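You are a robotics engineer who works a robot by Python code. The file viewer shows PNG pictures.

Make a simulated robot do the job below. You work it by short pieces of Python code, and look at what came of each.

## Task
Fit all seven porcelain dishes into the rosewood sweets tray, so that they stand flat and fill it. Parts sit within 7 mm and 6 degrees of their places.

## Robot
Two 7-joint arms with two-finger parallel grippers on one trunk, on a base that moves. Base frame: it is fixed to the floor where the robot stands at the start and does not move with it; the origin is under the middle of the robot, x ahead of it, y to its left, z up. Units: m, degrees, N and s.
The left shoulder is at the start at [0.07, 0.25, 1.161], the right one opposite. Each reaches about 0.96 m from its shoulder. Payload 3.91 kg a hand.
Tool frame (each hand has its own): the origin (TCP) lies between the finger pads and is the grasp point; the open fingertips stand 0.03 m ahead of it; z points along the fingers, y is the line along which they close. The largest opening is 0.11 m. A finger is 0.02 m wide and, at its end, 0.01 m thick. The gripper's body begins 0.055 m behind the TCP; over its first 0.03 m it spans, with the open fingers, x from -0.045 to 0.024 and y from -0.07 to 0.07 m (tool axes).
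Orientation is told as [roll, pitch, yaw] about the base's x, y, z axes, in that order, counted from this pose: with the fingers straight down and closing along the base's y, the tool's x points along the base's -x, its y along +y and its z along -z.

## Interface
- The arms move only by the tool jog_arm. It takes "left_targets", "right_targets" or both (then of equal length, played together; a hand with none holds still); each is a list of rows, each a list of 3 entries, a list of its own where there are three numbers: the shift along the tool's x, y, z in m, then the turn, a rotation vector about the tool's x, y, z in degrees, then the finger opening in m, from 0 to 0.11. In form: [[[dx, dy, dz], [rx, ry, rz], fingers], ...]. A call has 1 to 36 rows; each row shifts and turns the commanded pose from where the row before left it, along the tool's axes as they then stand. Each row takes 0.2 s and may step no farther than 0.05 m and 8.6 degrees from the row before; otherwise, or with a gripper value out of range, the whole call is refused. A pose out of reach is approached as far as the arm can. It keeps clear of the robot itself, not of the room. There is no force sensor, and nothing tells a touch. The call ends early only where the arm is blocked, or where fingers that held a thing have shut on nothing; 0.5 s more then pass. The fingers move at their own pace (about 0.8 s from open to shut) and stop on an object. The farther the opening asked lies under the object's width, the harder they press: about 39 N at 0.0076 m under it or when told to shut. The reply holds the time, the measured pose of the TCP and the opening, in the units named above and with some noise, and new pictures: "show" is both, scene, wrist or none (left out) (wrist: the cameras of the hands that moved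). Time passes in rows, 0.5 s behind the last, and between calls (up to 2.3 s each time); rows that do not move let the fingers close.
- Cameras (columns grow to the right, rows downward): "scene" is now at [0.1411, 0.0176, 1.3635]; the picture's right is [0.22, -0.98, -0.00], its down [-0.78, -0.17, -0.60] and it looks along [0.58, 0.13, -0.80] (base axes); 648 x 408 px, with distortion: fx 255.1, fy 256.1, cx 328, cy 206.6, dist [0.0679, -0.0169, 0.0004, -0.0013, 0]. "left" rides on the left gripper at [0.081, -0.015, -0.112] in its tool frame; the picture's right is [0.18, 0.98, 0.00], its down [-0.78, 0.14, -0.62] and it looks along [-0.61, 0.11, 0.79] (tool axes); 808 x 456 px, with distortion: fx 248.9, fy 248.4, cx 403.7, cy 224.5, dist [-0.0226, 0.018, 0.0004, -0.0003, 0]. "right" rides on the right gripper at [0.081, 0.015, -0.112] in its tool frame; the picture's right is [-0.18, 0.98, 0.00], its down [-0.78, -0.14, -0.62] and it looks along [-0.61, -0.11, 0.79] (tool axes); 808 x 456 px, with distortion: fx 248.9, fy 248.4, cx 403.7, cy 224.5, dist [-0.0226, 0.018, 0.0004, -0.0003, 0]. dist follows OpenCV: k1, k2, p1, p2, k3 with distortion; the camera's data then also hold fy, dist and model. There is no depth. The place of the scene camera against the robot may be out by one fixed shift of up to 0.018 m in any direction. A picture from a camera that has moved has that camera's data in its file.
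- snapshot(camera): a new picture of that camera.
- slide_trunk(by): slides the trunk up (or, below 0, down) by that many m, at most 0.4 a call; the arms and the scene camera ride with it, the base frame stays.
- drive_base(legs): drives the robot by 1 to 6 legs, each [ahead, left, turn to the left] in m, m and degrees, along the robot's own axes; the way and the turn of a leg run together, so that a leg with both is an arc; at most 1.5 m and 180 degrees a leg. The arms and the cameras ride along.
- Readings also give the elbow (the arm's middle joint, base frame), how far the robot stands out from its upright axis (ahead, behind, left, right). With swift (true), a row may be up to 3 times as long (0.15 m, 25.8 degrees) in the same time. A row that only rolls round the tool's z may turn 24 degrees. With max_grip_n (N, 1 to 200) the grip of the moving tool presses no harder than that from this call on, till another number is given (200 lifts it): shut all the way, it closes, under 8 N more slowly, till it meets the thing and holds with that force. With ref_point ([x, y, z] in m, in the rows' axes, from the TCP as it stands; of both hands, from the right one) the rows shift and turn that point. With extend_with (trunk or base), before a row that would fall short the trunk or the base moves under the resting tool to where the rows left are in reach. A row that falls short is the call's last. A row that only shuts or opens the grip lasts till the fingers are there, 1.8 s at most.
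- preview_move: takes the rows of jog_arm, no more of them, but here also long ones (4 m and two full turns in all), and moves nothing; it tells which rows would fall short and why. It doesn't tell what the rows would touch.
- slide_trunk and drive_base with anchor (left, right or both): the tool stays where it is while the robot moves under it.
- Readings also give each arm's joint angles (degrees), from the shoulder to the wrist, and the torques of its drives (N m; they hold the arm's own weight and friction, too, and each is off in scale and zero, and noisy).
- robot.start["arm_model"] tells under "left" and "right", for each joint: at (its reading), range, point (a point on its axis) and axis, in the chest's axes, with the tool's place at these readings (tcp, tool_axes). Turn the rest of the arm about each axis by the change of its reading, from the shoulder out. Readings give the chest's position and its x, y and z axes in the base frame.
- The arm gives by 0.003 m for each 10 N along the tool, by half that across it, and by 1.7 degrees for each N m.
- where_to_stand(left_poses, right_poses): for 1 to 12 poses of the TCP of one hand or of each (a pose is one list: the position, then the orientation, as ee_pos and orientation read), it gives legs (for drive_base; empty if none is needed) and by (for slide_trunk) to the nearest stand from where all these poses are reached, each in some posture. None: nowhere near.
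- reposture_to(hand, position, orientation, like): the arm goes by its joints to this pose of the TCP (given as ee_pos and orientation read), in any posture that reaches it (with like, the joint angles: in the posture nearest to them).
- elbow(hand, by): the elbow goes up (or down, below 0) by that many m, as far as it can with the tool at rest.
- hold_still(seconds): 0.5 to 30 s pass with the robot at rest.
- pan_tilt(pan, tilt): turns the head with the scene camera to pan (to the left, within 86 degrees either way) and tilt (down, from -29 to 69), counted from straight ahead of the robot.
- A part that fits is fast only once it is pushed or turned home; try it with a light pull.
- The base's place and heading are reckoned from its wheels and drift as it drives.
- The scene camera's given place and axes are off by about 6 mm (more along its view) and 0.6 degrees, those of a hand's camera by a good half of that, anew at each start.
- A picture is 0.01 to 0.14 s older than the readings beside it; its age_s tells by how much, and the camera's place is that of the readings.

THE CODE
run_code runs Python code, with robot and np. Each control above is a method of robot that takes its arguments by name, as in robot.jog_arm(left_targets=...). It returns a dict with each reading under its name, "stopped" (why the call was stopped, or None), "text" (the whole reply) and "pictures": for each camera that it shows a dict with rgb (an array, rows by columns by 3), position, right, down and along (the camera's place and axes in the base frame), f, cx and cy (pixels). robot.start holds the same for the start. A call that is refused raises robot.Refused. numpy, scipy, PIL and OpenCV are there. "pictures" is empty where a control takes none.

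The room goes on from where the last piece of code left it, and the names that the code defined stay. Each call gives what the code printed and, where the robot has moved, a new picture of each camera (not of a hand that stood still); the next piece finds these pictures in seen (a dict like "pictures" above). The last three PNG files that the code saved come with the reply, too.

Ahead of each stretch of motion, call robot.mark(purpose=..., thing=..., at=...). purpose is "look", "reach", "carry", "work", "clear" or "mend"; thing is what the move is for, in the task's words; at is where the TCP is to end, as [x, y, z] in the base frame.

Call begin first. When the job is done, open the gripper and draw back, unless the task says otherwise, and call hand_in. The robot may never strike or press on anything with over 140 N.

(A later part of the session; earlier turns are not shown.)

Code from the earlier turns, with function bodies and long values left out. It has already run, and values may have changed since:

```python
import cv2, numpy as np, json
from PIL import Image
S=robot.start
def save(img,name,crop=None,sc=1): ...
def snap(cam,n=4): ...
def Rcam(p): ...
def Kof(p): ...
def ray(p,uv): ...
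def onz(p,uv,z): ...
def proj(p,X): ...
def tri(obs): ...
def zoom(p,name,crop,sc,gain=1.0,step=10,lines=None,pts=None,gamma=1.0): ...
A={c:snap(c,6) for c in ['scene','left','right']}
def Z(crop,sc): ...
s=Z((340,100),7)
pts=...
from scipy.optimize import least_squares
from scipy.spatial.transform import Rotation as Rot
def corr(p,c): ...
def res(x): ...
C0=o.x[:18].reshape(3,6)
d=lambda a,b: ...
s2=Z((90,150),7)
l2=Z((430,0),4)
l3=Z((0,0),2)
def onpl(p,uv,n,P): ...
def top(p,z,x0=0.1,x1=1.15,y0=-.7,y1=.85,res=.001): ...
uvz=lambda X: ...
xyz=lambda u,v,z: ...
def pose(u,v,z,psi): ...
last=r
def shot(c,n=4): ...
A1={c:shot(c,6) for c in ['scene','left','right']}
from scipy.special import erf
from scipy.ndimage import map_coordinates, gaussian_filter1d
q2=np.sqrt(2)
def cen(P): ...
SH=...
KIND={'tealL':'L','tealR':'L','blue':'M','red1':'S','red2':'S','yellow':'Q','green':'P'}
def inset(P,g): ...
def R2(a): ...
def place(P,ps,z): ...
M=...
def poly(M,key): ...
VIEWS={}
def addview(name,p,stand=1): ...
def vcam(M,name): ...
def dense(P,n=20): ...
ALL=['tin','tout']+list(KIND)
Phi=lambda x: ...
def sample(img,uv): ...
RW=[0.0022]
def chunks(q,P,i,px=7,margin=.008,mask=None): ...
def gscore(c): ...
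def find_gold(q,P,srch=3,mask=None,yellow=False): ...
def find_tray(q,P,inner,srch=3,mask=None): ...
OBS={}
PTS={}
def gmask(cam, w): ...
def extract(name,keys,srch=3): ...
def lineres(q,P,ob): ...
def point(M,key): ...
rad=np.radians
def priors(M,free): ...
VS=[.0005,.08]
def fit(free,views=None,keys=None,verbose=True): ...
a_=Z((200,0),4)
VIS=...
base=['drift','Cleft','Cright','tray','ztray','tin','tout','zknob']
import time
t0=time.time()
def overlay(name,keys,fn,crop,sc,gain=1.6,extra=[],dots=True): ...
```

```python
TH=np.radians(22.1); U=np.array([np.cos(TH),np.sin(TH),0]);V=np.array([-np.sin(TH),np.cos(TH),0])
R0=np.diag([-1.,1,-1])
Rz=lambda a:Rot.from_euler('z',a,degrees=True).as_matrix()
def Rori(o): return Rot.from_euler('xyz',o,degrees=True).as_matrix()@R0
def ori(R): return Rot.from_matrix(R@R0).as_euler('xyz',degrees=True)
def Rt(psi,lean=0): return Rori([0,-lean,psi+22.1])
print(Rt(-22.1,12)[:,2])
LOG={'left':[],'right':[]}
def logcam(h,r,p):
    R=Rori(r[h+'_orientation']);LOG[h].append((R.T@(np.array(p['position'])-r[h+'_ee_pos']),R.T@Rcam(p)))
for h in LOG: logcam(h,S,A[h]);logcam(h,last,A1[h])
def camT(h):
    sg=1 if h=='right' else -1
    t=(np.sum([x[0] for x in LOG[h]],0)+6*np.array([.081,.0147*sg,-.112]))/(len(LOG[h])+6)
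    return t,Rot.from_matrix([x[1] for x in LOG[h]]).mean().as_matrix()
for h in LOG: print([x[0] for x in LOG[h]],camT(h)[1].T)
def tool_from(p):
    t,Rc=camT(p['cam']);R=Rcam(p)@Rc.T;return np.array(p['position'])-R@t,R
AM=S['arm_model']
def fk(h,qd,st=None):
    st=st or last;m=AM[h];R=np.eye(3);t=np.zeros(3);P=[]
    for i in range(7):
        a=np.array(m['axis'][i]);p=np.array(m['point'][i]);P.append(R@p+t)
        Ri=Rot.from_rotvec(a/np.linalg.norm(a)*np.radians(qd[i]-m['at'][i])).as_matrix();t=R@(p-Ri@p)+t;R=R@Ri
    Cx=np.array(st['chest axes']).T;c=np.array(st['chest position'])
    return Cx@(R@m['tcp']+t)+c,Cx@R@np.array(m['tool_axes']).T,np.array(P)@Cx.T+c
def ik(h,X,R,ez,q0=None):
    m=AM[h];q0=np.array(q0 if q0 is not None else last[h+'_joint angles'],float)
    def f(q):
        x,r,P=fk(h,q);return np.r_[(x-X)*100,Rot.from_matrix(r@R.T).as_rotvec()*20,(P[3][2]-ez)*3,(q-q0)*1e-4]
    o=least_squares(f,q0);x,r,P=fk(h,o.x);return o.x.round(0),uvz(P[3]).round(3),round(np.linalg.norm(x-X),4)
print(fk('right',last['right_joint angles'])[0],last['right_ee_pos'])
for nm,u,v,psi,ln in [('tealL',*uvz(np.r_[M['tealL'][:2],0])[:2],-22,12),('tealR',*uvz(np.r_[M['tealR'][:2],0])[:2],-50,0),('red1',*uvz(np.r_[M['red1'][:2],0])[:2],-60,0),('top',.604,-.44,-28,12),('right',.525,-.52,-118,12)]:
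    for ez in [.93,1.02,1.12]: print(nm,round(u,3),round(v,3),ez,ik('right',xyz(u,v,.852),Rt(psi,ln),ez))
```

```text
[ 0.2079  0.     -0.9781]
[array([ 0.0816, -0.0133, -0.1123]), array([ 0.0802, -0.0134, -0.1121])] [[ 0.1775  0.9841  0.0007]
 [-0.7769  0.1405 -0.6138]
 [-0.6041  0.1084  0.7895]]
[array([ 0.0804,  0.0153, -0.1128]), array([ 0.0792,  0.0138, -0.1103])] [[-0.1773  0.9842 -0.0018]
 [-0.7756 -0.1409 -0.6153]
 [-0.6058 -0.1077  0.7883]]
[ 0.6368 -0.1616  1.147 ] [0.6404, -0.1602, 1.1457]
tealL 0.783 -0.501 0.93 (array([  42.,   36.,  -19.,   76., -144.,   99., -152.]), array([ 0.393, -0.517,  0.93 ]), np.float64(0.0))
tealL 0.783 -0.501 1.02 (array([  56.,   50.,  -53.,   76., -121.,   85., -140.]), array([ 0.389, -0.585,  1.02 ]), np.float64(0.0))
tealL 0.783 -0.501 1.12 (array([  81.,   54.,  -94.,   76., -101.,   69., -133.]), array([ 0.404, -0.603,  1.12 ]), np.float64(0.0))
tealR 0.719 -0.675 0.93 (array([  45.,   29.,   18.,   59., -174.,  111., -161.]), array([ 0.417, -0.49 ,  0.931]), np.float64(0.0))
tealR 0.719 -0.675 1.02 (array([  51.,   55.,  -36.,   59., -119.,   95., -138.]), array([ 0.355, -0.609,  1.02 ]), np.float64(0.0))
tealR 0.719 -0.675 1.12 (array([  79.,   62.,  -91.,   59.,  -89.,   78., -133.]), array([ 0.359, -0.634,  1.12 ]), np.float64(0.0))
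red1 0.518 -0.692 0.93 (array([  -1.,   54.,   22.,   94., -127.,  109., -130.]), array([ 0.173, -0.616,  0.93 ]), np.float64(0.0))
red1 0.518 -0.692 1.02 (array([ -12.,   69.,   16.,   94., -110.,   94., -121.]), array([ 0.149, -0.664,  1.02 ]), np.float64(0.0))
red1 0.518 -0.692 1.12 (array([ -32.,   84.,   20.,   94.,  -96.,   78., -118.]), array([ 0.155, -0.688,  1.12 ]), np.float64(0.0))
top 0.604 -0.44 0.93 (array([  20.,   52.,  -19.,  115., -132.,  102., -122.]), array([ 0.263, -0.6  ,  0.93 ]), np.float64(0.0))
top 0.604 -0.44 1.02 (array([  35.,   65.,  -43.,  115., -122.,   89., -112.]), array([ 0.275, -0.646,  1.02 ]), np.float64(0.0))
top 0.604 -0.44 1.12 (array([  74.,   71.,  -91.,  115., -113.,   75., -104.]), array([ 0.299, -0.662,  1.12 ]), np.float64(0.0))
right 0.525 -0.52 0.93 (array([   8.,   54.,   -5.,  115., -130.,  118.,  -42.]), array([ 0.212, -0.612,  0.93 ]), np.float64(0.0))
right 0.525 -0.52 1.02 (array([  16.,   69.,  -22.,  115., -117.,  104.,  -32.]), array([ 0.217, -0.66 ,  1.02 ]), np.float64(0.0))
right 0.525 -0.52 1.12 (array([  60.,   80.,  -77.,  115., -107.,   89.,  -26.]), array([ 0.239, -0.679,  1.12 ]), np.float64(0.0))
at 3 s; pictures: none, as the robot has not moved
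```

```python
CUR={h:tool_from(A1[h]) for h in LOG}; GRIP={'left':.11,'right':.11}
GP=np.array([0,0,.021])   # pad contact point in the tool frame
def plan(h,wps,win=.6):
    """wps: (contact point, R, grip, speed)"""
    x,R=CUR[h];x=x+R@GP;g=GRIP[h];dt=.02
    Xs=[x];Qs=[Rot.from_matrix(R).as_quat()];Gs=[g]
    for X,Rn,gn,v in wps:
        rv=Rot.from_matrix(Rn@R.T).as_rotvec();T=max(np.linalg.norm(X-x)/v,np.degrees(np.linalg.norm(rv))/41,dt);n=int(np.ceil(T/dt))
        for f in np.arange(1,n+1)/n:
            Xs.append(x+(X-x)*f);q=(Rot.from_rotvec(rv*f)*Rot.from_matrix(R)).as_quat();Qs.append(q if q@Qs[-1]>0 else -q);Gs.append(g+(gn-g)*f)
        x,R,g=np.array(X),Rn,gn
    D=np.c_[Xs,Qs,Gs];k=int(win/dt)|1;w=np.hanning(k+2)[1:-1];w/=w.sum()
    D=np.r_[np.repeat(D[:1],k-1,0),D,np.repeat(D[-1:],k-1,0)];D=np.stack([np.convolve(D[:,i],w,'valid') for i in range(8)],1)
    n=int(np.ceil((len(D)-1-k*.4)*dt/.2));idx=np.linspace(k*.2,len(D)-1-k*.2,n+1)[1:];idx[-1]=len(D)-1
    D=np.stack([np.interp(idx,np.arange(len(D)),D[:,i]) for i in range(8)],1)
    rows=[];x,R=CUR[h];path=[]
    for d_ in D:
        Rn=Rot.from_quat(d_[3:7]).as_matrix();X=d_[:3]-Rn@GP
        rows.append([(R.T@(X-x)).tolist(),np.degrees(Rot.from_matrix(R.T@Rn).as_rotvec()).tolist(),float(np.clip(round(d_[7],5),0,.11))]);x,R=X,Rn
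        path.append(np.r_[uvz(d_[:3]),ori(Rn)[2]-22.1,d_[7]])
    return rows,(x,R),np.array(path)
NV=[1]
def after(h,r,n=4):
    global last;last=r
    p=shot(h,n);logcam(h,r,p);NV[0]+=1;nm=h+str(NV[0]);addview(nm,p);p['mask']=gmask(h,r[h+'_grip_width'])
    x,R=tool_from(p);p['cmd']=CUR[h]
    print(nm,'stopped:',r['stopped'],'| pad uvz',uvz(x+R@GP),'ori',ori(R).round(2),'| err mm',((x-CUR[h][0])*1000).round(1),np.degrees(Rot.from_matrix(R@CUR[h][1].T).as_rotvec()).round(2),'grip',r[h+'_grip_width'])
    print(' joints',r[h+'_joint angles'],'elbow',uvz(np.array(r[h+'_elbow'])),'chest',r['chest position'],'tq',r[h+'_joint torques'],'t',r['clock'])
    return nm
def go(h,wps,win=.6,pre=[],post=[],**kw):
    rows,end,path=plan(h,wps,win);rows=pre+rows+post
    pv=robot.preview_move(**{h+'_targets':rows})
    if 'every row is in reach' not in pv['text']: print(pv['text']);return None
    r=robot.jog_arm(**{h+'_targets':rows},**kw);CUR[h]=end;GRIP[h]=rows[-1][2]
    if r['stopped']: print(r['text'])
    return after(h,r)
K=np.r_[M['tealL'][:2],.830];Rg=Rt(-15,10)
wps=[(K-Rg[:,2]*.10,Rg,.04,.22),(K-Rg[:,2]*.045,Rg,.04,.1)]
print(plan('right',wps)[2])
robot.mark(purpose='reach',thing='large teal porcelain dish',at=(K-Rg@GP).tolist())
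v=go('right',wps)
overlay(v,['tin','tout','tealL','tealR'],'a.png',(150,0,650,300),3)
```

```text
[[  0.5437  -0.3947   1.1151  -0.6365   0.1072]
 [  0.5693  -0.4065   1.0937  -2.2797   0.0995]
 [  0.6006  -0.4208   1.0674  -4.2911   0.09  ]
 [  0.632   -0.4352   1.0411  -6.3093   0.0805]
 [  0.6634  -0.4497   1.0148  -8.3301   0.0711]
 [  0.6948  -0.4641   0.9884 -10.3561   0.0616]
 [  0.7261  -0.4785   0.9621 -12.3882   0.0521]
 [  0.754   -0.4912   0.9367 -14.1751   0.0438]
 [  0.7678  -0.4971   0.9149 -14.9423   0.0403]
 [  0.7718  -0.4984   0.8956 -15.       0.04  ]
 [  0.7745  -0.4991   0.88   -15.       0.04  ]
 [  0.7755  -0.4993   0.8743 -15.       0.04  ]]
right2 stopped: None | pad uvz [ 0.7738 -0.4993  0.8761] ori [-0.07 -9.85  7.34] | err mm [-1.5 -0.6  1.8] [-0.09  0.14  0.23] grip 0.0397
 joints [74.8, 57.0, -77.7, 80.5, -104.2, 80.2, -141.9] elbow [ 0.3848 -0.6125  1.1041] chest [0.1015, -0.0017, 1.1599] tq [31.5, 4.15, 6.92, 0.97, -0.07, 0.03, 0.04] t 6.9
code2:48: RuntimeWarning: invalid value encountered in cast
  q=np.array([T(*u) for u in L]); cv2.polylines(a,[np.round(q*16).astype(np.int32)],False,col,1,cv2.LINE_AA,4)
at 7 s; pictures: scene, right, a.png
```

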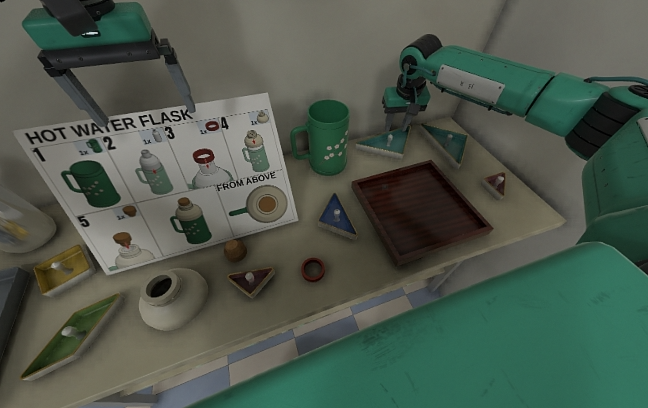

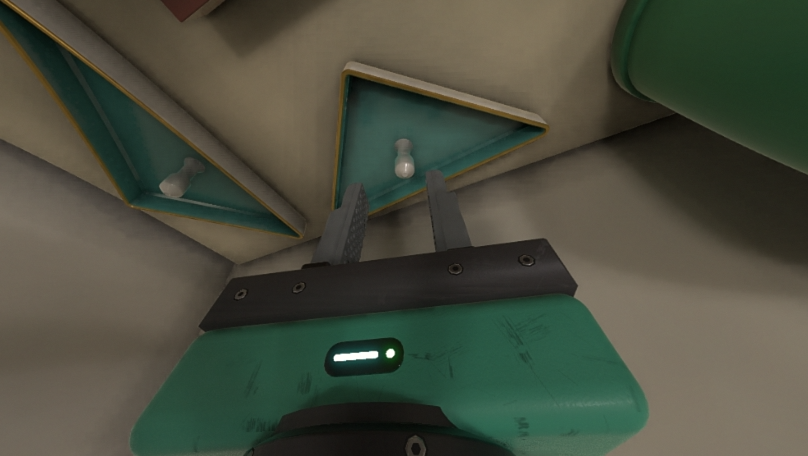

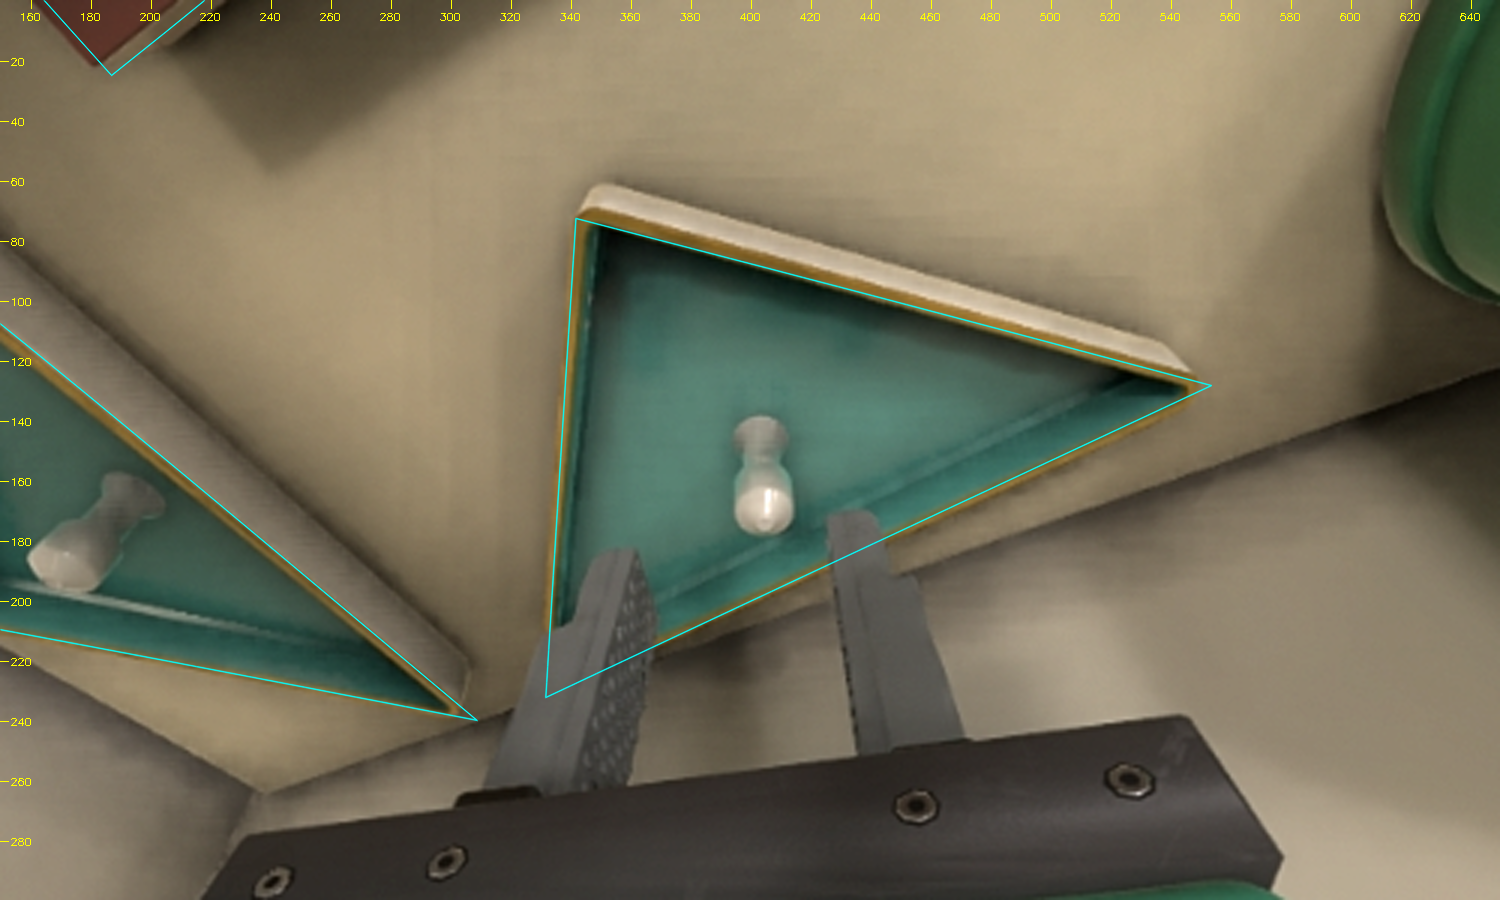

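```python
import warnings;warnings.filterwarnings('ignore')
PTS['right2',('tout',1)]=Z((150,0),3)(94,68)
FREE=lambda:base+['L','g','zrim']+list(KIND)+['V'+v for v in VIEWS]
for it,sr in enumerate([6,3]):
    extract('right2',['tealL','tealR'],sr);fit(FREE(),verbose=2*it)
overlay('right2',['tout','tealL','tealR'],'a.png',(0,0,570,260),3)
q=vcam(M,'right2')
def circ(c,r,z): a=np.linspace(0,2*np.pi,40);return np.c_[c[0]+r*np.cos(a),c[1]+r*np.sin(a),np.full(40,z)]
ims=[]
for k,cr in [('tealR',(150,145,215,210)),('tealL',(372,125,437,190))]:
    ims.append(np.vstack([zoom(q,None,cr,9,2.0,10),zoom(q,None,cr,9,2.0,10,lines=[proj(q,circ(M[k],.007,z)) for z in (.803,.822,.834)],pts=proj(q,np.r_[M[k][:2],.838]))]))
Image.fromarray(np.hstack(ims)).save('b.png')
zoom(seen['scene'],'c.png',(340,20,480,170),7,1.6)
```

```text
drift [ 0.0003 -0.0029  0.5075] +- [0.0013 0.0017 0.0955]
Cleft [-2.4 -1.5  2.4] [ 0.11 -0.14 -0.18] +- [2.3 2.2 2.6] [0.14 0.12 0.14]
Cright [ 2.6  1.5 -5.5] [ 0.13  0.04 -0.16] +- [2.  2.  2.4] [0.11 0.11 0.13]
tray [ 0.6518 -0.2085 22.1561] +- [0.0021 0.002  0.1598]
ztray [0.8299] +- [0.0028]
tin [0.234] +- [0.0006]
tout [0.2553] +- [0.0007]
zknob [0.8402] +- [0.0028]
L [0.2344] +- [0.0019]
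g [0.003] +- [0.0003]
zrim [0.8248] +- [0.0028]
tealL [   0.9102   -0.1675 -152.5364] +- [0.0021 0.0021 0.1991]
tealR [  0.916   -0.3525 -67.9588] +- [0.0021 0.0021 0.2309]
blue [  0.6083  -0.0024 113.1016] +- [0.0022 0.002  0.2239]
red1 [ 0.7384 -0.4423 68.3183] +- [0.0021 0.0021 0.4423]
red2 [   0.4383    0.1773 -167.4409] +- [0.0025 0.0024 0.3883]
yellow [ 0.4533  0.5681 45.0757] +- [0.0031 0.0033 0.9169]
green [  0.3327   0.4673 -12.6775] +- [0.003  0.003  0.4491]
Vscene0 [ 8.3 16.3  5.3] [-0.33  0.39 -0.11] +- [3.1 3.3 2.8] [0.2  0.17 0.14]
Vscene1 [ 9.2 12.5  6.9] [-0.44  0.54 -0.11] +- [2.9 3.2 2.8] [0.21 0.15 0.14]
Vleft0 [ 0.1 -0.3  0.5] [-0.02  0.02  0.03] +- [0.5 0.5 0.5] [0.07 0.07 0.07]
Vleft1 [-0.1  0.2 -0.5] [ 0.02 -0.03 -0.04] +- [0.5 0.5 0.5] [0.07 0.07 0.07]
Vright0 [-0.1 -0.2  0.2] [ 0.03  0.   -0.04] +- [0.5 0.5 0.5] [0.07 0.07 0.07]
Vright1 [ 0.2  0.4 -0.3] [0.01 0.02 0.02] +- [0.5 0.4 0.5] [0.07 0.07 0.07]
Vright2 [-0.  -0.1  0.1] [-0.03 -0.02  0.01] +- [0.5 0.5 0.5] [0.08 0.07 0.07]
scene0 {'tin': (10, 0.07), 'tout': (12, 0.07), 'red1': (6, 0.48), 'red2': (10, 0.65), 'yellow': (11, 0.14)}
scene1 {'tin': (11, 0.08), 'tout': (12, 0.03), 'red1': (5, 0.31), 'red2': (13, 0.09), 'yellow': (16, 0.18), 'green': (3, 0.01)}
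left0 {'tin': (27, 0.1), 'tout': (20, 0.05), 'blue': (27, 0.1), 'red1': (16, 0.2), 'tealR': (5, 0.28), 'red2': (11, 0.24)}
left1 {'tin': (5, 0.03), 'green': (12, 0.15), 'blue': (7, 0.04)}
right0 {'tin': (10, 0.03), 'tout': (12, 0.04), 'blue': (17, 0.27), 'red1': (6, 0.16)}
right1 {'tin': (36, 0.12), 'tout': (14, 0.05), 'tealL': (27, 0.15), 'tealR': (10, 0.09), 'blue': (25, 0.13), 'red1': (15, 0.25)}
right2 {'tealL': (27, 0.08), 'tealR': (36, 0.32)}
at 7 s; pictures: a.png, b.png, c.png
```

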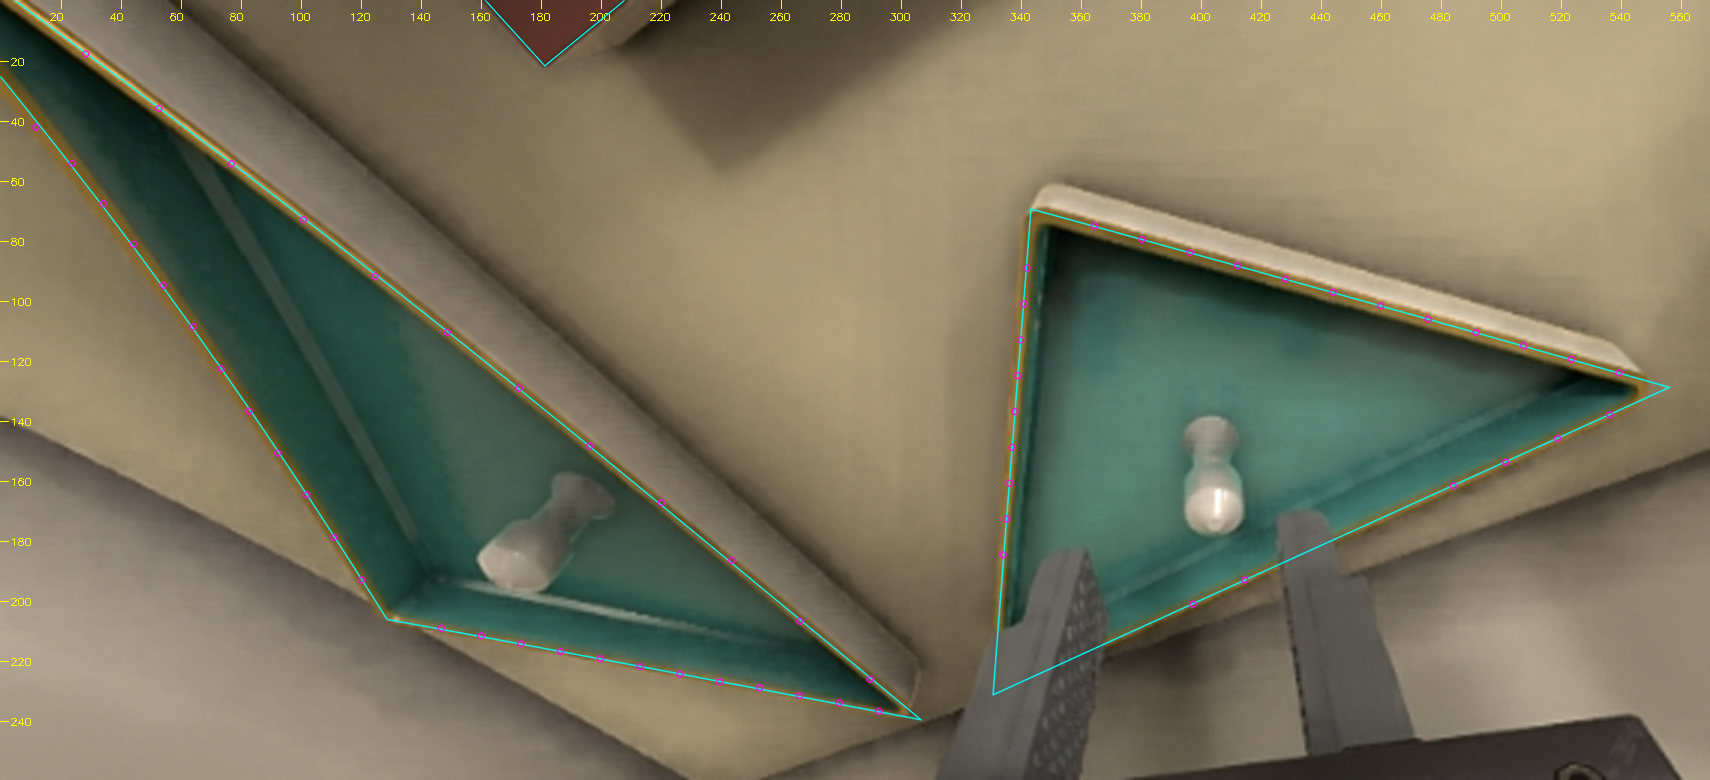

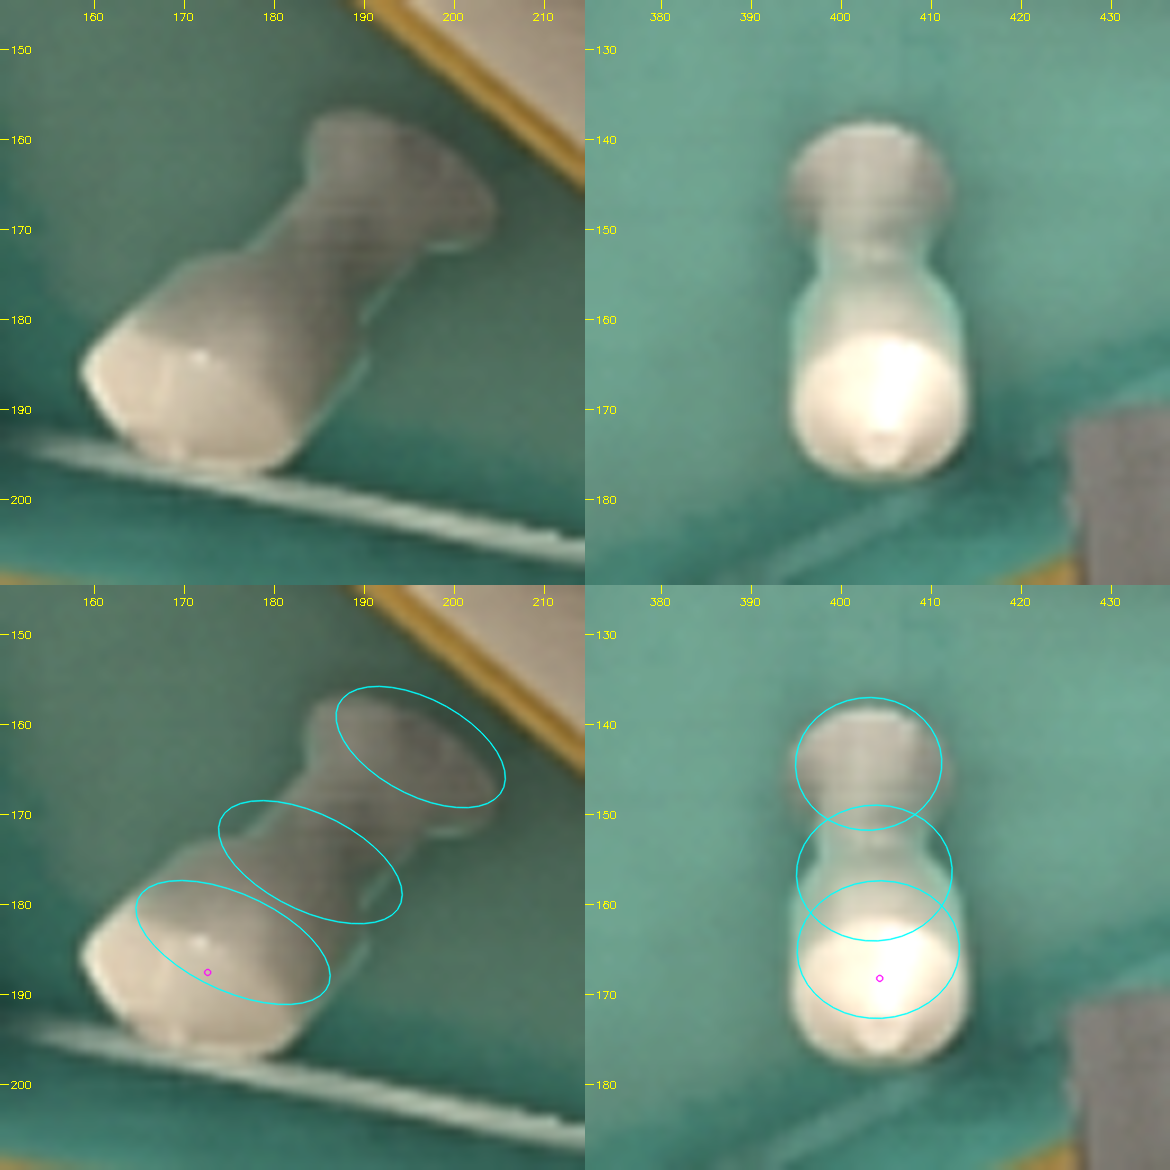

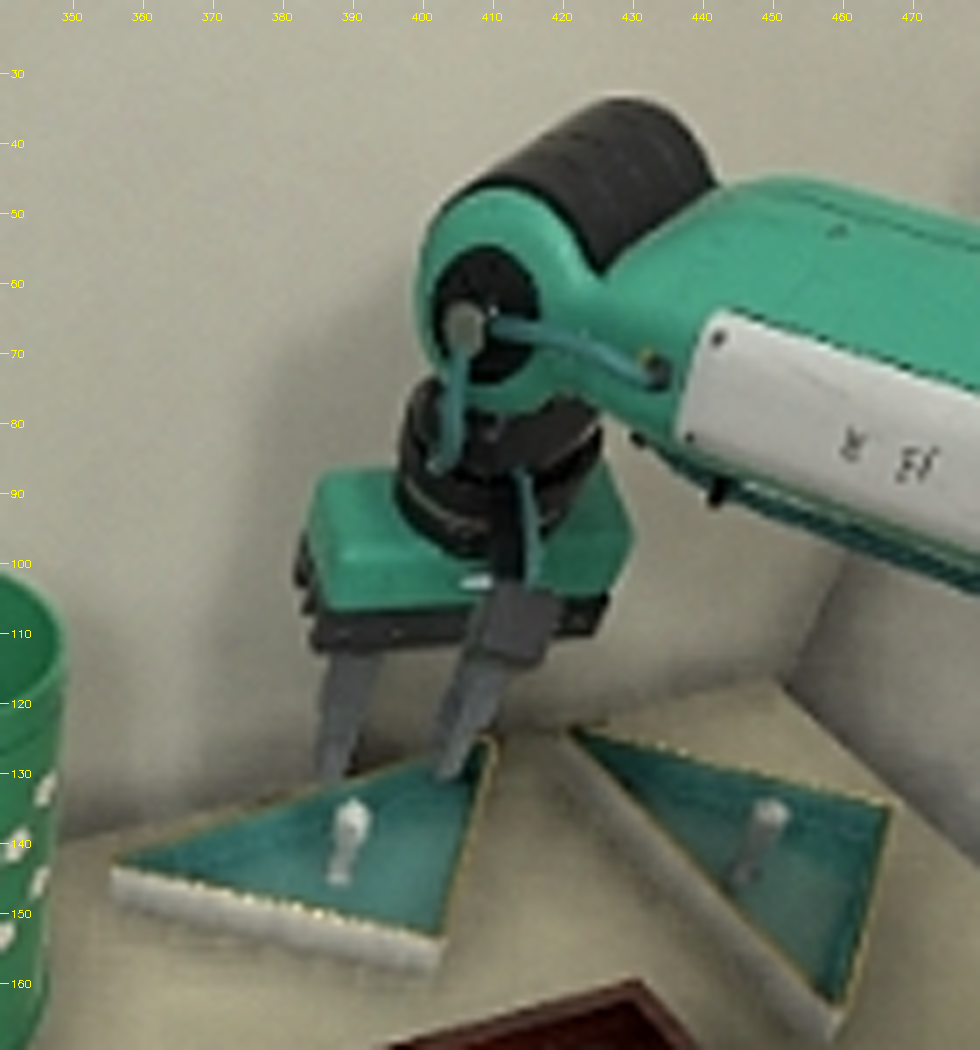

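```python
def toolcam(M,name):
    p=dict(VIEWS[name]);t,Rc=camT(p['cam']);p['position']=t;p['right'],p['down'],p['along']=Rc.T;return corr(p,M['C'+p['cam']])
def fingers(name,w,fn,lines=True,half=32,sc=7):
    q=toolcam(M,name);ims=[]
    for sg in(-1,1):
        P=np.array([[.01,sg*w/2,-.03],[.01,sg*w/2,.03],[-.01,sg*w/2,.03],[-.01,sg*w/2,-.03]]);c=proj(q,[0,sg*w/2,.022])[0].astype(int)
        cr=(c[0]-half,c[1]-half,c[0]+half,c[1]+half);print(name,sg,cr)
        ims.append(zoom(q,None,cr,sc,1.9,10,lines=[proj(q,P)] if lines else []))
    a=np.hstack(ims)
    if fn: Image.fromarray(a).save(fn)
    return a
Image.fromarray(np.vstack([fingers('right0',.1099,None,sc=10),fingers('right2',.0397,None,sc=10)])).save('a.png')
fingers('left0',.1098,'b.png',sc=10);
```

```text
right0 -1 (np.int64(287), np.int64(175), np.int64(351), np.int64(239))
right0 1 (np.int64(453), np.int64(150), np.int64(517), np.int64(214))
right2 -1 (np.int64(337), np.int64(167), np.int64(401), np.int64(231))
right2 1 (np.int64(397), np.int64(158), np.int64(461), np.int64(222))
left0 -1 (np.int64(285), np.int64(153), np.int64(349), np.int64(217))
left0 1 (np.int64(459), np.int64(180), np.int64(523), np.int64(244))
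at 7 s; pictures: a.png, b.png
```

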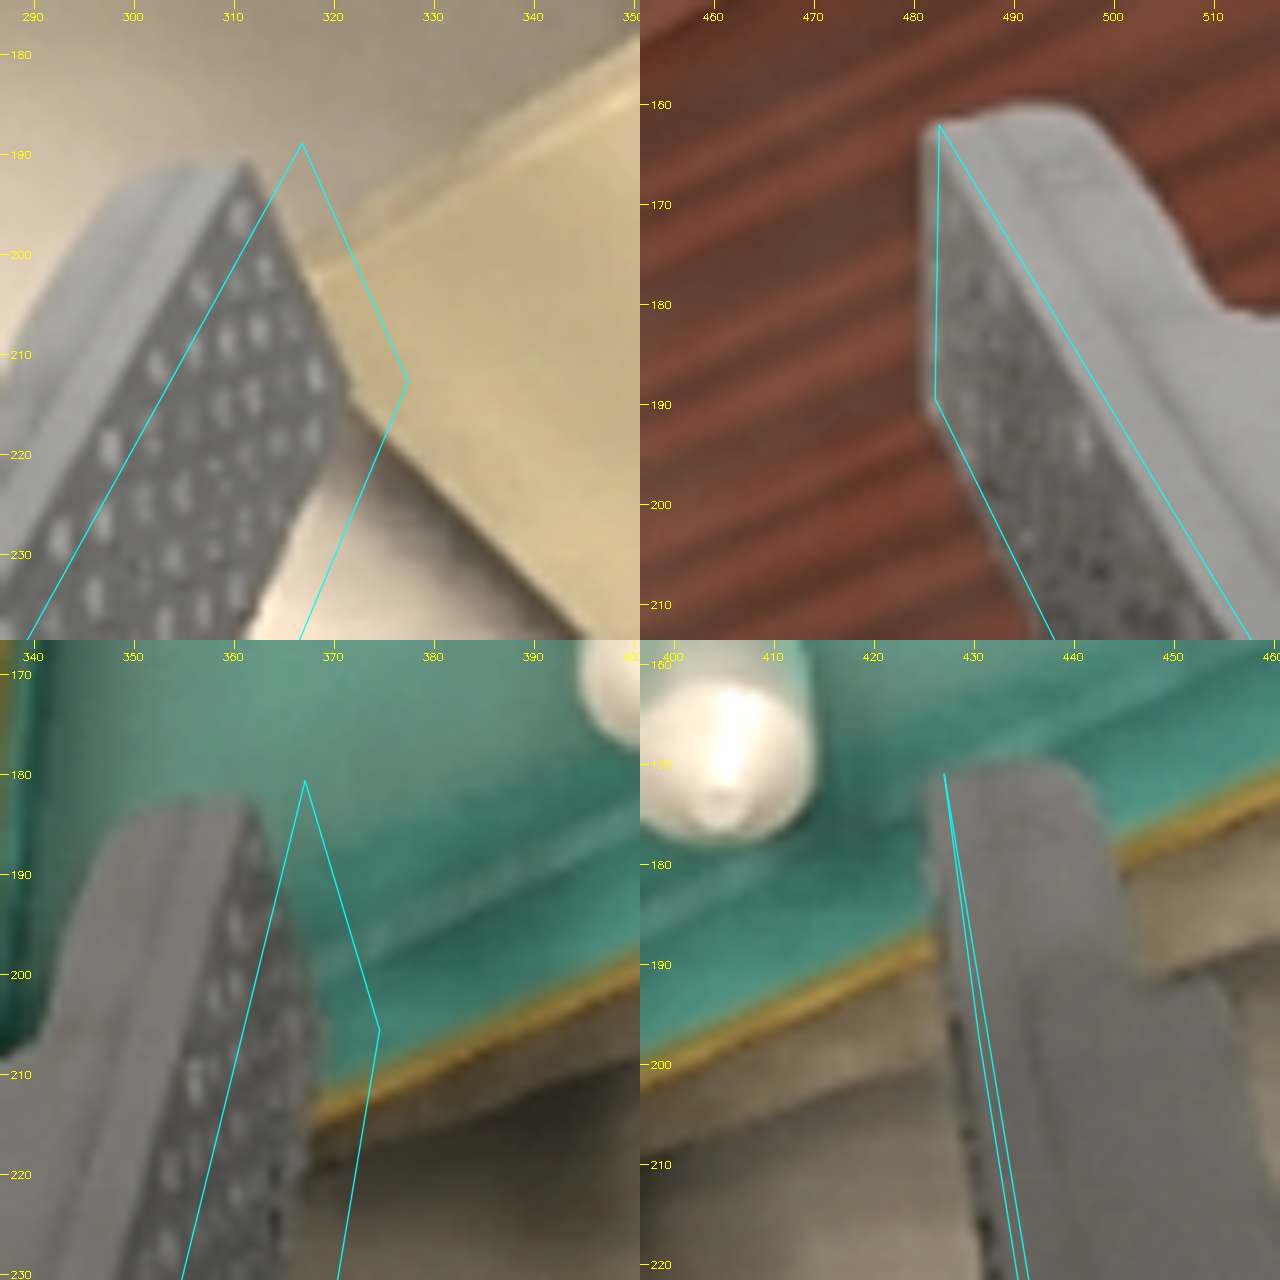

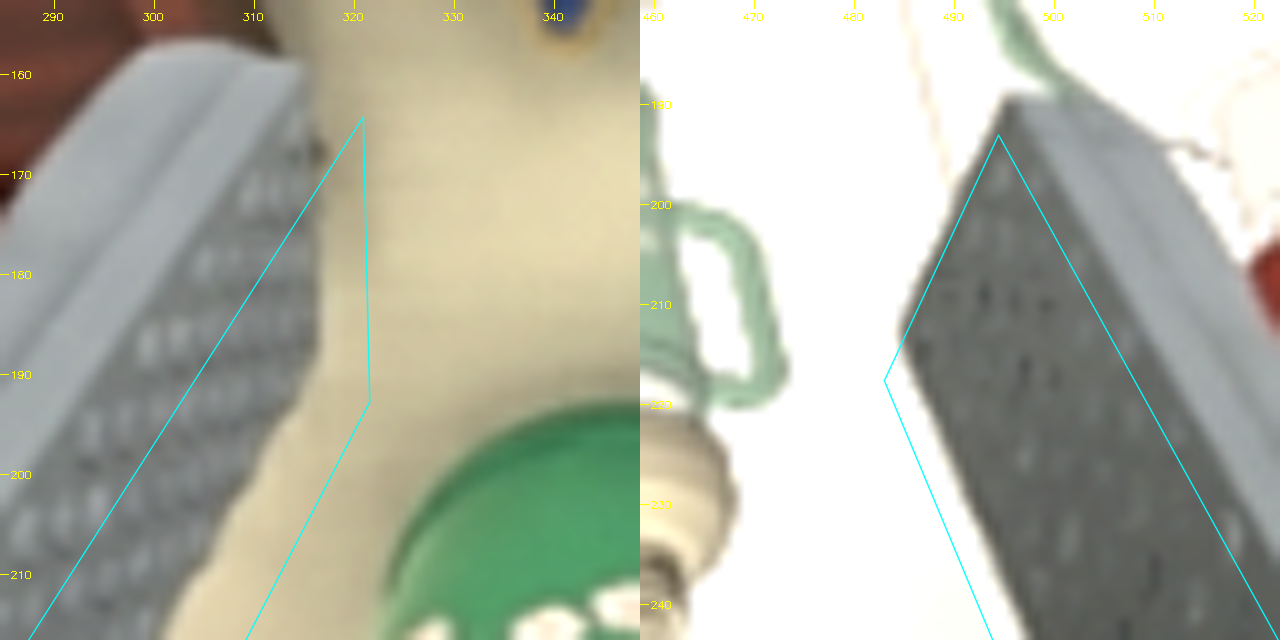

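```python
SC={'right':[(241,294),(299,287),(456,269),(527,260)],'left':[(251,263),(332,273),(508,293),(573,301)]}
rows=[]
for h in SC:
    rows.append(np.hstack([zoom(A1[h],None,(x-15,y-15,x+15,y+15),12,2.5,5) for x,y in SC[h]]))
Image.fromarray(np.vstack(rows)).save('a.png')
```

```text
at 7 s; pictures: a.png
```

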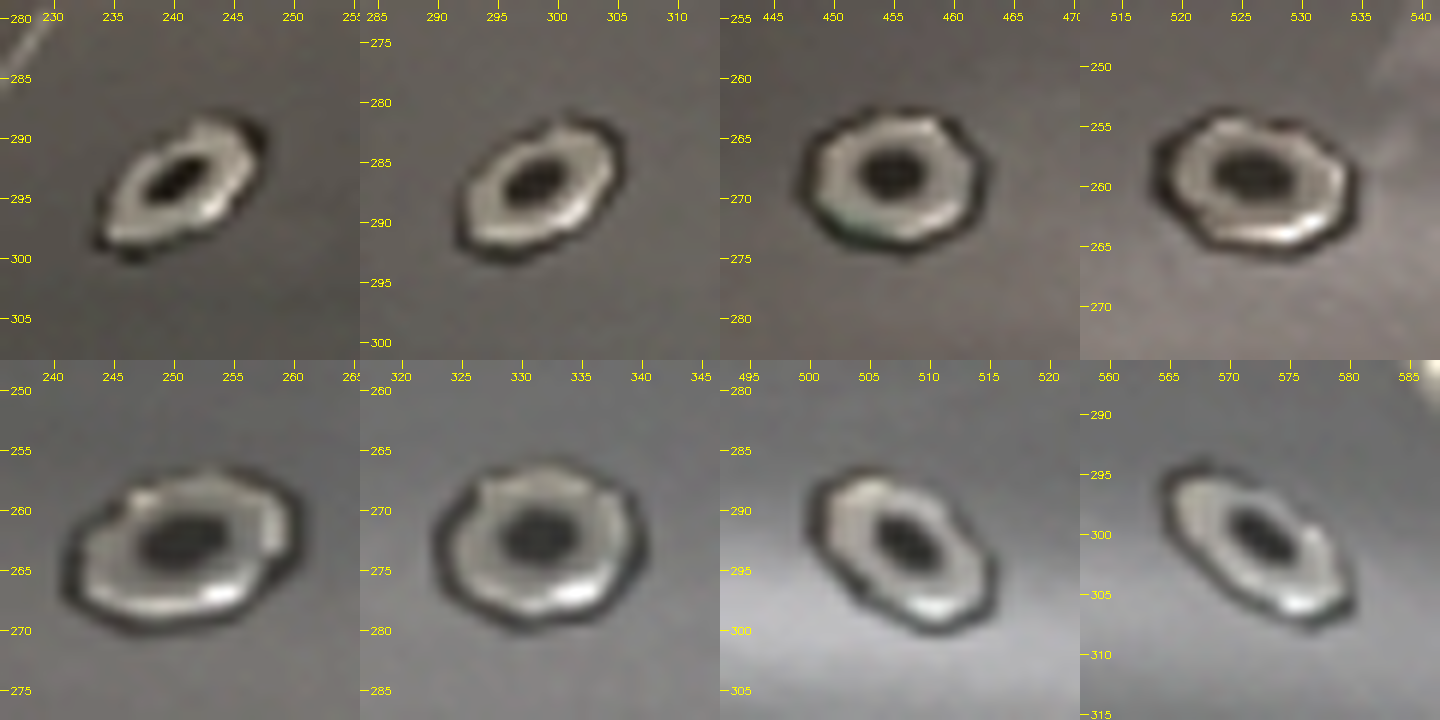

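```python
SCR={'right':[(240.2,293.5),(298.0,286.5),(454.8,268.0),(526.0,259.1)],'left':[(250.8,262.5),(331.4,272.2),(508.0,292.6),(572.8,300.0)]}
FT=[('right',.1099,-1,1,(311.2,190.4)),('right',.1099,-1,-1,(322.0,214.2)),('right',.1099,1,1,(480.8,161.9)),('right',.1099,1,-1,(480.7,189.8)),
    ('right',.0397,-1,1,(361.5,181.8)),('right',.0397,-1,-1,(369.0,207.0)),('right',.0397,1,1,(424.4,171.2)),
    ('left',.1098,-1,1,(315.3,159.0)),('left',.1098,-1,-1,(316.6,187.5)),('left',.1098,1,1,(495.4,188.6)),('left',.1098,1,-1,(484.3,212.8))]
M['scr']=np.array([.025,.025,.046,-.068]);M['tip']=np.array([.01,.0013,.03])
_pri=priors
def priors(M,free):
    r=_pri(M,free)
    if 'scr' in free:
        tc={h:toolcam(M,h+'0') for h in SCR};x,y1,y2,z=M['scr'];a,b,c=M['tip']
        for h in SCR: r.append(((proj(tc[h],[[x,y,z] for y in(-y2,-y1,y1,y2)])-SCR[h])/.5).ravel())
        for h,w,sg,fb,uv in FT: r.append((proj(tc[h],[fb*a,sg*(w/2+b),c])[0]-uv)/.6)
        r.append((M['tip']-[.01,.001,.03])/[.001,.002,.0006])
    return r
base+=['scr','tip']
RW[0]=.0026
extract('right2',['tealL','tealR'],3);fit(FREE(),verbose=2)
q=vcam(M,'right2');ims=[];zr=M['zrim'][0]
for k,cr in [('tealR',(150,145,215,210)),('tealL',(372,125,437,190))]:
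    ims.append(zoom(q,None,cr,10,2.0,10,lines=[proj(q,circ(M[k],.0075,zr+z)) for z in (-.017,.004,.014)],pts=proj(q,np.r_[M[k][:2],zr+.02])))
Image.fromarray(np.hstack(ims)).save('b.png')
def ortho(name,c,z,fn,half=(.13,.13),res=.0002,keys=[],extra=[],gain=1.7):
    q=vcam(M,name);c=uvz(np.r_[c[:2],0]);us=c[0]-np.arange(-half[0],half[0],res);vs=c[1]-np.arange(-half[1],half[1],res)
    X=us[:,None,None]*U+vs[None,:,None]*V+np.array([0,0,z]);cc=(X-q['position'])@Rcam(q)
    uv=proj(q,X.reshape(-1,3)).reshape(*X.shape[:2],2).astype(np.float32);uv[cc[...,2]<.01]=-99
    a=np.clip(cv2.remap(q['rgb'],uv[...,0],uv[...,1],cv2.INTER_CUBIC)*gain,0,255).astype(np.uint8)
    for P,col in [(poly(M,k),(0,255,255)) for k in keys]+[(P,(255,0,255)) for P in extra]:
        w=uvz(P);cv2.polylines(a,[np.round(np.c_[vs[0]-w[:,1],us[0]-w[:,0]]/res*16).astype(np.int32)],True,col,1,cv2.LINE_AA,4)
    if fn: Image.fromarray(a).save(fn)
    return a
ortho('right2',M['tealL'][:2]+xyz(-.055,0,0)[:2],zr,'a.png',(.03,.04),.00005,['tealL']);
```

```text
drift [-0.0016 -0.0019  0.5244] +- [0.0008 0.0013 0.0934]
Cleft [-1.4  1.2  5.1] [ 0.08 -0.14  0.07] +- [0.2 0.5 1.1] [0.1  0.07 0.07]
Cright [ 5.3  0.4 -3.6] [ 0.02 -0.06  0.  ] +- [0.3 0.5 1.1] [0.1  0.08 0.07]
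tray [ 0.6525 -0.2057 21.9802] +- [0.0008 0.0005 0.0988]
ztray [0.8276] +- [0.0014]
tin [0.2343] +- [0.0004]
tout [0.2556] +- [0.0005]
zknob [0.8378] +- [0.0014]
scr [ 0.0232  0.0252  0.046  -0.064 ] +- [0.0005 0.0003 0.0005 0.001 ]
tip [0.0099 0.001  0.0299] +- [0.0001 0.0003 0.0006]
L [0.2356] +- [0.0018]
g [0.0031] +- [0.0003]
zrim [0.8225] +- [0.0013]
tealL [   0.9118   -0.1654 -152.7002] +- [0.001  0.0005 0.1458]
tealR [  0.9169  -0.3507 -68.1795] +- [0.0011 0.0008 0.1808]
blue [  0.6097   0.0008 112.9303] +- [0.0008 0.0006 0.1891]
red1 [ 0.7385 -0.4399 68.1331] +- [0.001  0.0008 0.4246]
red2 [   0.4398    0.1818 -167.6019] +- [0.0009 0.0009 0.3681]
yellow [ 0.456   0.5744 44.8822] +- [0.0012 0.0016 0.9055]
green [  0.3347   0.4733 -12.9993] +- [0.0011 0.0012 0.4282]
Vscene0 [ 6.1 14.4  7.3] [-0.34  0.42  0.06] +- [2.2 2.5 1.5] [0.2  0.14 0.09]
Vscene1 [ 5.4 12.   7.8] [-0.49  0.58  0.05] +- [2.  2.5 1.4] [0.21 0.13 0.09]
Vleft0 [ 0.1 -0.4  0.6] [ 0.01 -0.    0.01] +- [0.5 0.4 0.4] [0.07 0.06 0.07]
Vleft1 [-0.   0.2 -0.4] [ 0.02 -0.02 -0.03] +- [0.5 0.5 0.5] [0.07 0.06 0.07]
Vright0 [-0.1 -0.1  0.3] [ 0.01 -0.02 -0.03] +- [0.5 0.5 0.4] [0.07 0.07 0.07]
Vright1 [ 0.2  0.6 -0.4] [-0.01  0.03  0.01] +- [0.4 0.4 0.4] [0.06 0.06 0.06]
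Vright2 [-0.2 -0.1 -0. ] [-0.03 -0.03 -0.  ] +- [0.4 0.4 0.5] [0.07 0.07 0.07]
scene0 {'tin': (10, 0.07), 'tout': (12, 0.07), 'red1': (6, 0.49), 'red2': (10, 0.63), 'yellow': (11, 0.18)}
scene1 {'tin': (11, 0.06), 'tout': (12, 0.05), 'red1': (5, 0.26), 'red2': (13, 0.1), 'yellow': (16, 0.17), 'green': (3, 0.03)}
left0 {'tin': (27, 0.09), 'tout': (20, 0.03), 'blue': (27, 0.12), 'red1': (16, 0.21), 'tealR': (5, 0.37), 'red2': (11, 0.27)}
left1 {'tin': (5, 0.03), 'green': (12, 0.21), 'blue': (7, 0.07)}
right0 {'tin': (10, 0.04), 'tout': (12, 0.03), 'blue': (17, 0.29), 'red1': (6, 0.22)}
right1 {'tin': (36, 0.1), 'tout': (14, 0.05), 'tealL': (27, 0.15), 'tealR': (10, 0.1), 'blue': (25, 0.15), 'red1': (15, 0.22)}
right2 {'tealL': (27, 0.07), 'tealR': (36, 0.24)}
at 7 s; pictures: b.png, a.png
```

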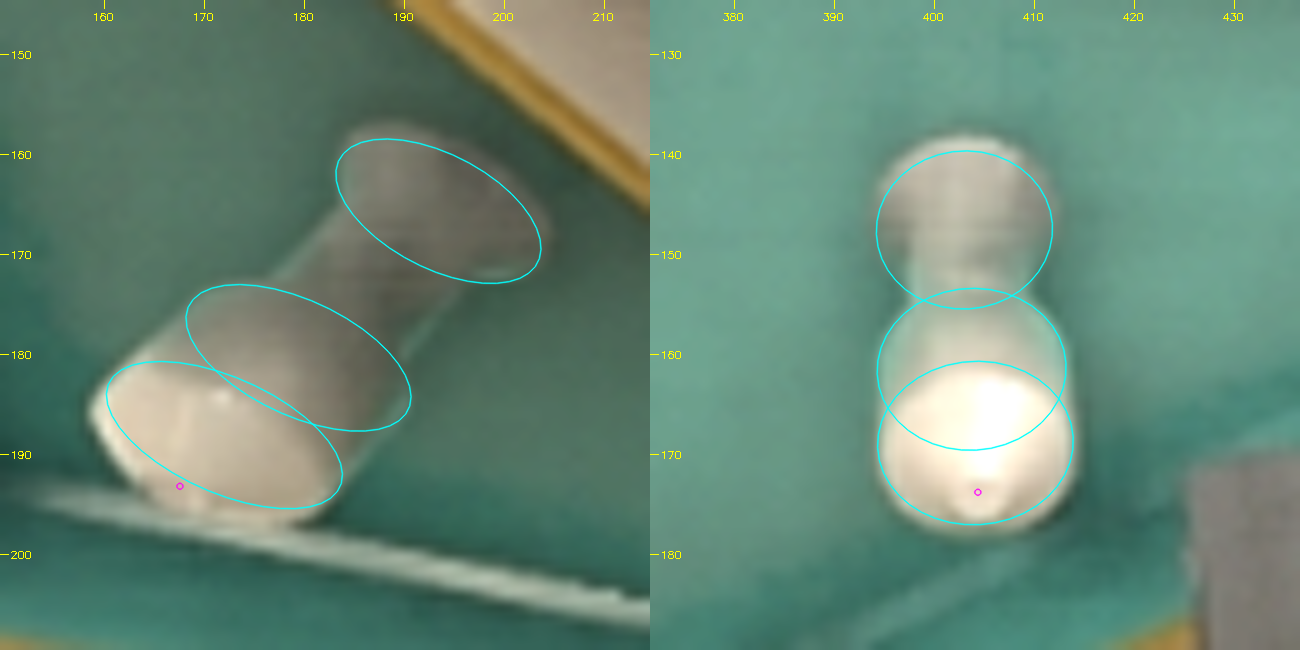

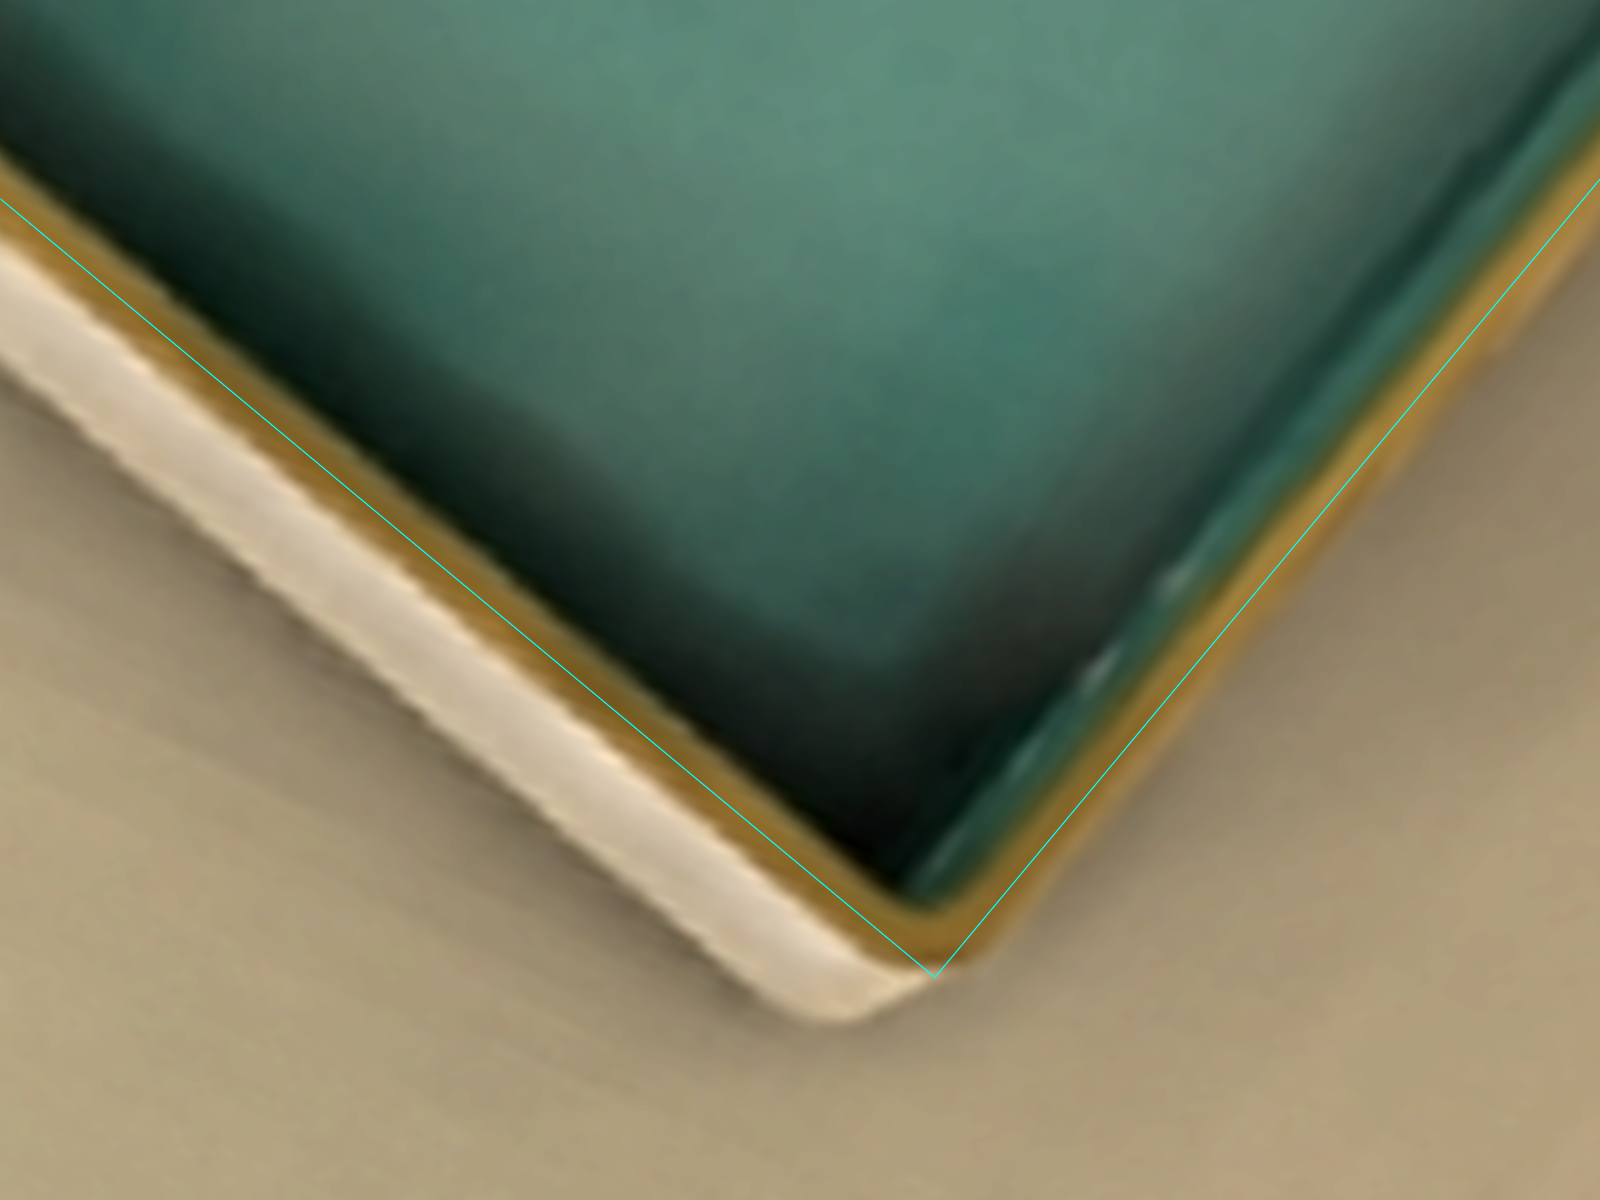

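```python
RW[0]=.003
def sync(v): CUR[VIEWS[v]['cam']]=tool_from(VIEWS[v])
def local(v,keys,srs=(5,2.5)):
    """fit only these dishes' plane poses in this view"""
    for sr in srs:
        extract(v,keys,sr);fit(list(keys),[v],keys,verbose=0)
    for k in keys: print(k,M[k],len(OBS[v,k][0]),np.bincount(OBS[v,k][0]),'rms',lineres(vcam(M,v),poly(M,k),OBS[v,k]).std().round(2))
local('right2',['tealL'])
sync('right2')
K=np.r_[M['tealL'][:2],M['zrim'][0]+.007]
Z3=[0,0,0]
robot.mark(purpose='reach',thing='large teal porcelain dish',at=(K-Rg@GP).tolist())
v=go('right',[(K,Rg,.032,.07)],post=[[Z3,Z3,0.0]],max_grip_n=20)
M['tealL_G']=M['tealL'].copy();local(v,['tealL_G'])
overlay(v,['tout','tealL_G','tealR'],'a.png',(100,0,650,300),3);
```

```text
tealL [   0.9118   -0.1655 -152.7105] 27 [12  9  6] rms 0.09
right3 stopped: None | pad uvz [ 0.7831 -0.494   0.8283] ori [  0.16 -10.04   7.02] | err mm [-0.4  2.4 -1.2] [ 0.16 -0.02 -0.05] grip 0.0144
 joints [71.2, 54.5, -78.6, 77.0, -105.9, 75.4, -141.8] elbow [ 0.3951 -0.6034  1.0808] chest [0.1018, -0.0017, 1.1599] tq [32.49, 4.89, 6.69, 1.25, 0.1, -0.04, -0.04] t 9.7
tealL_G [   0.9109   -0.1636 -152.6155] 29 [12 11  6] rms 0.2
at 10 s; pictures: scene, right, a.png
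```

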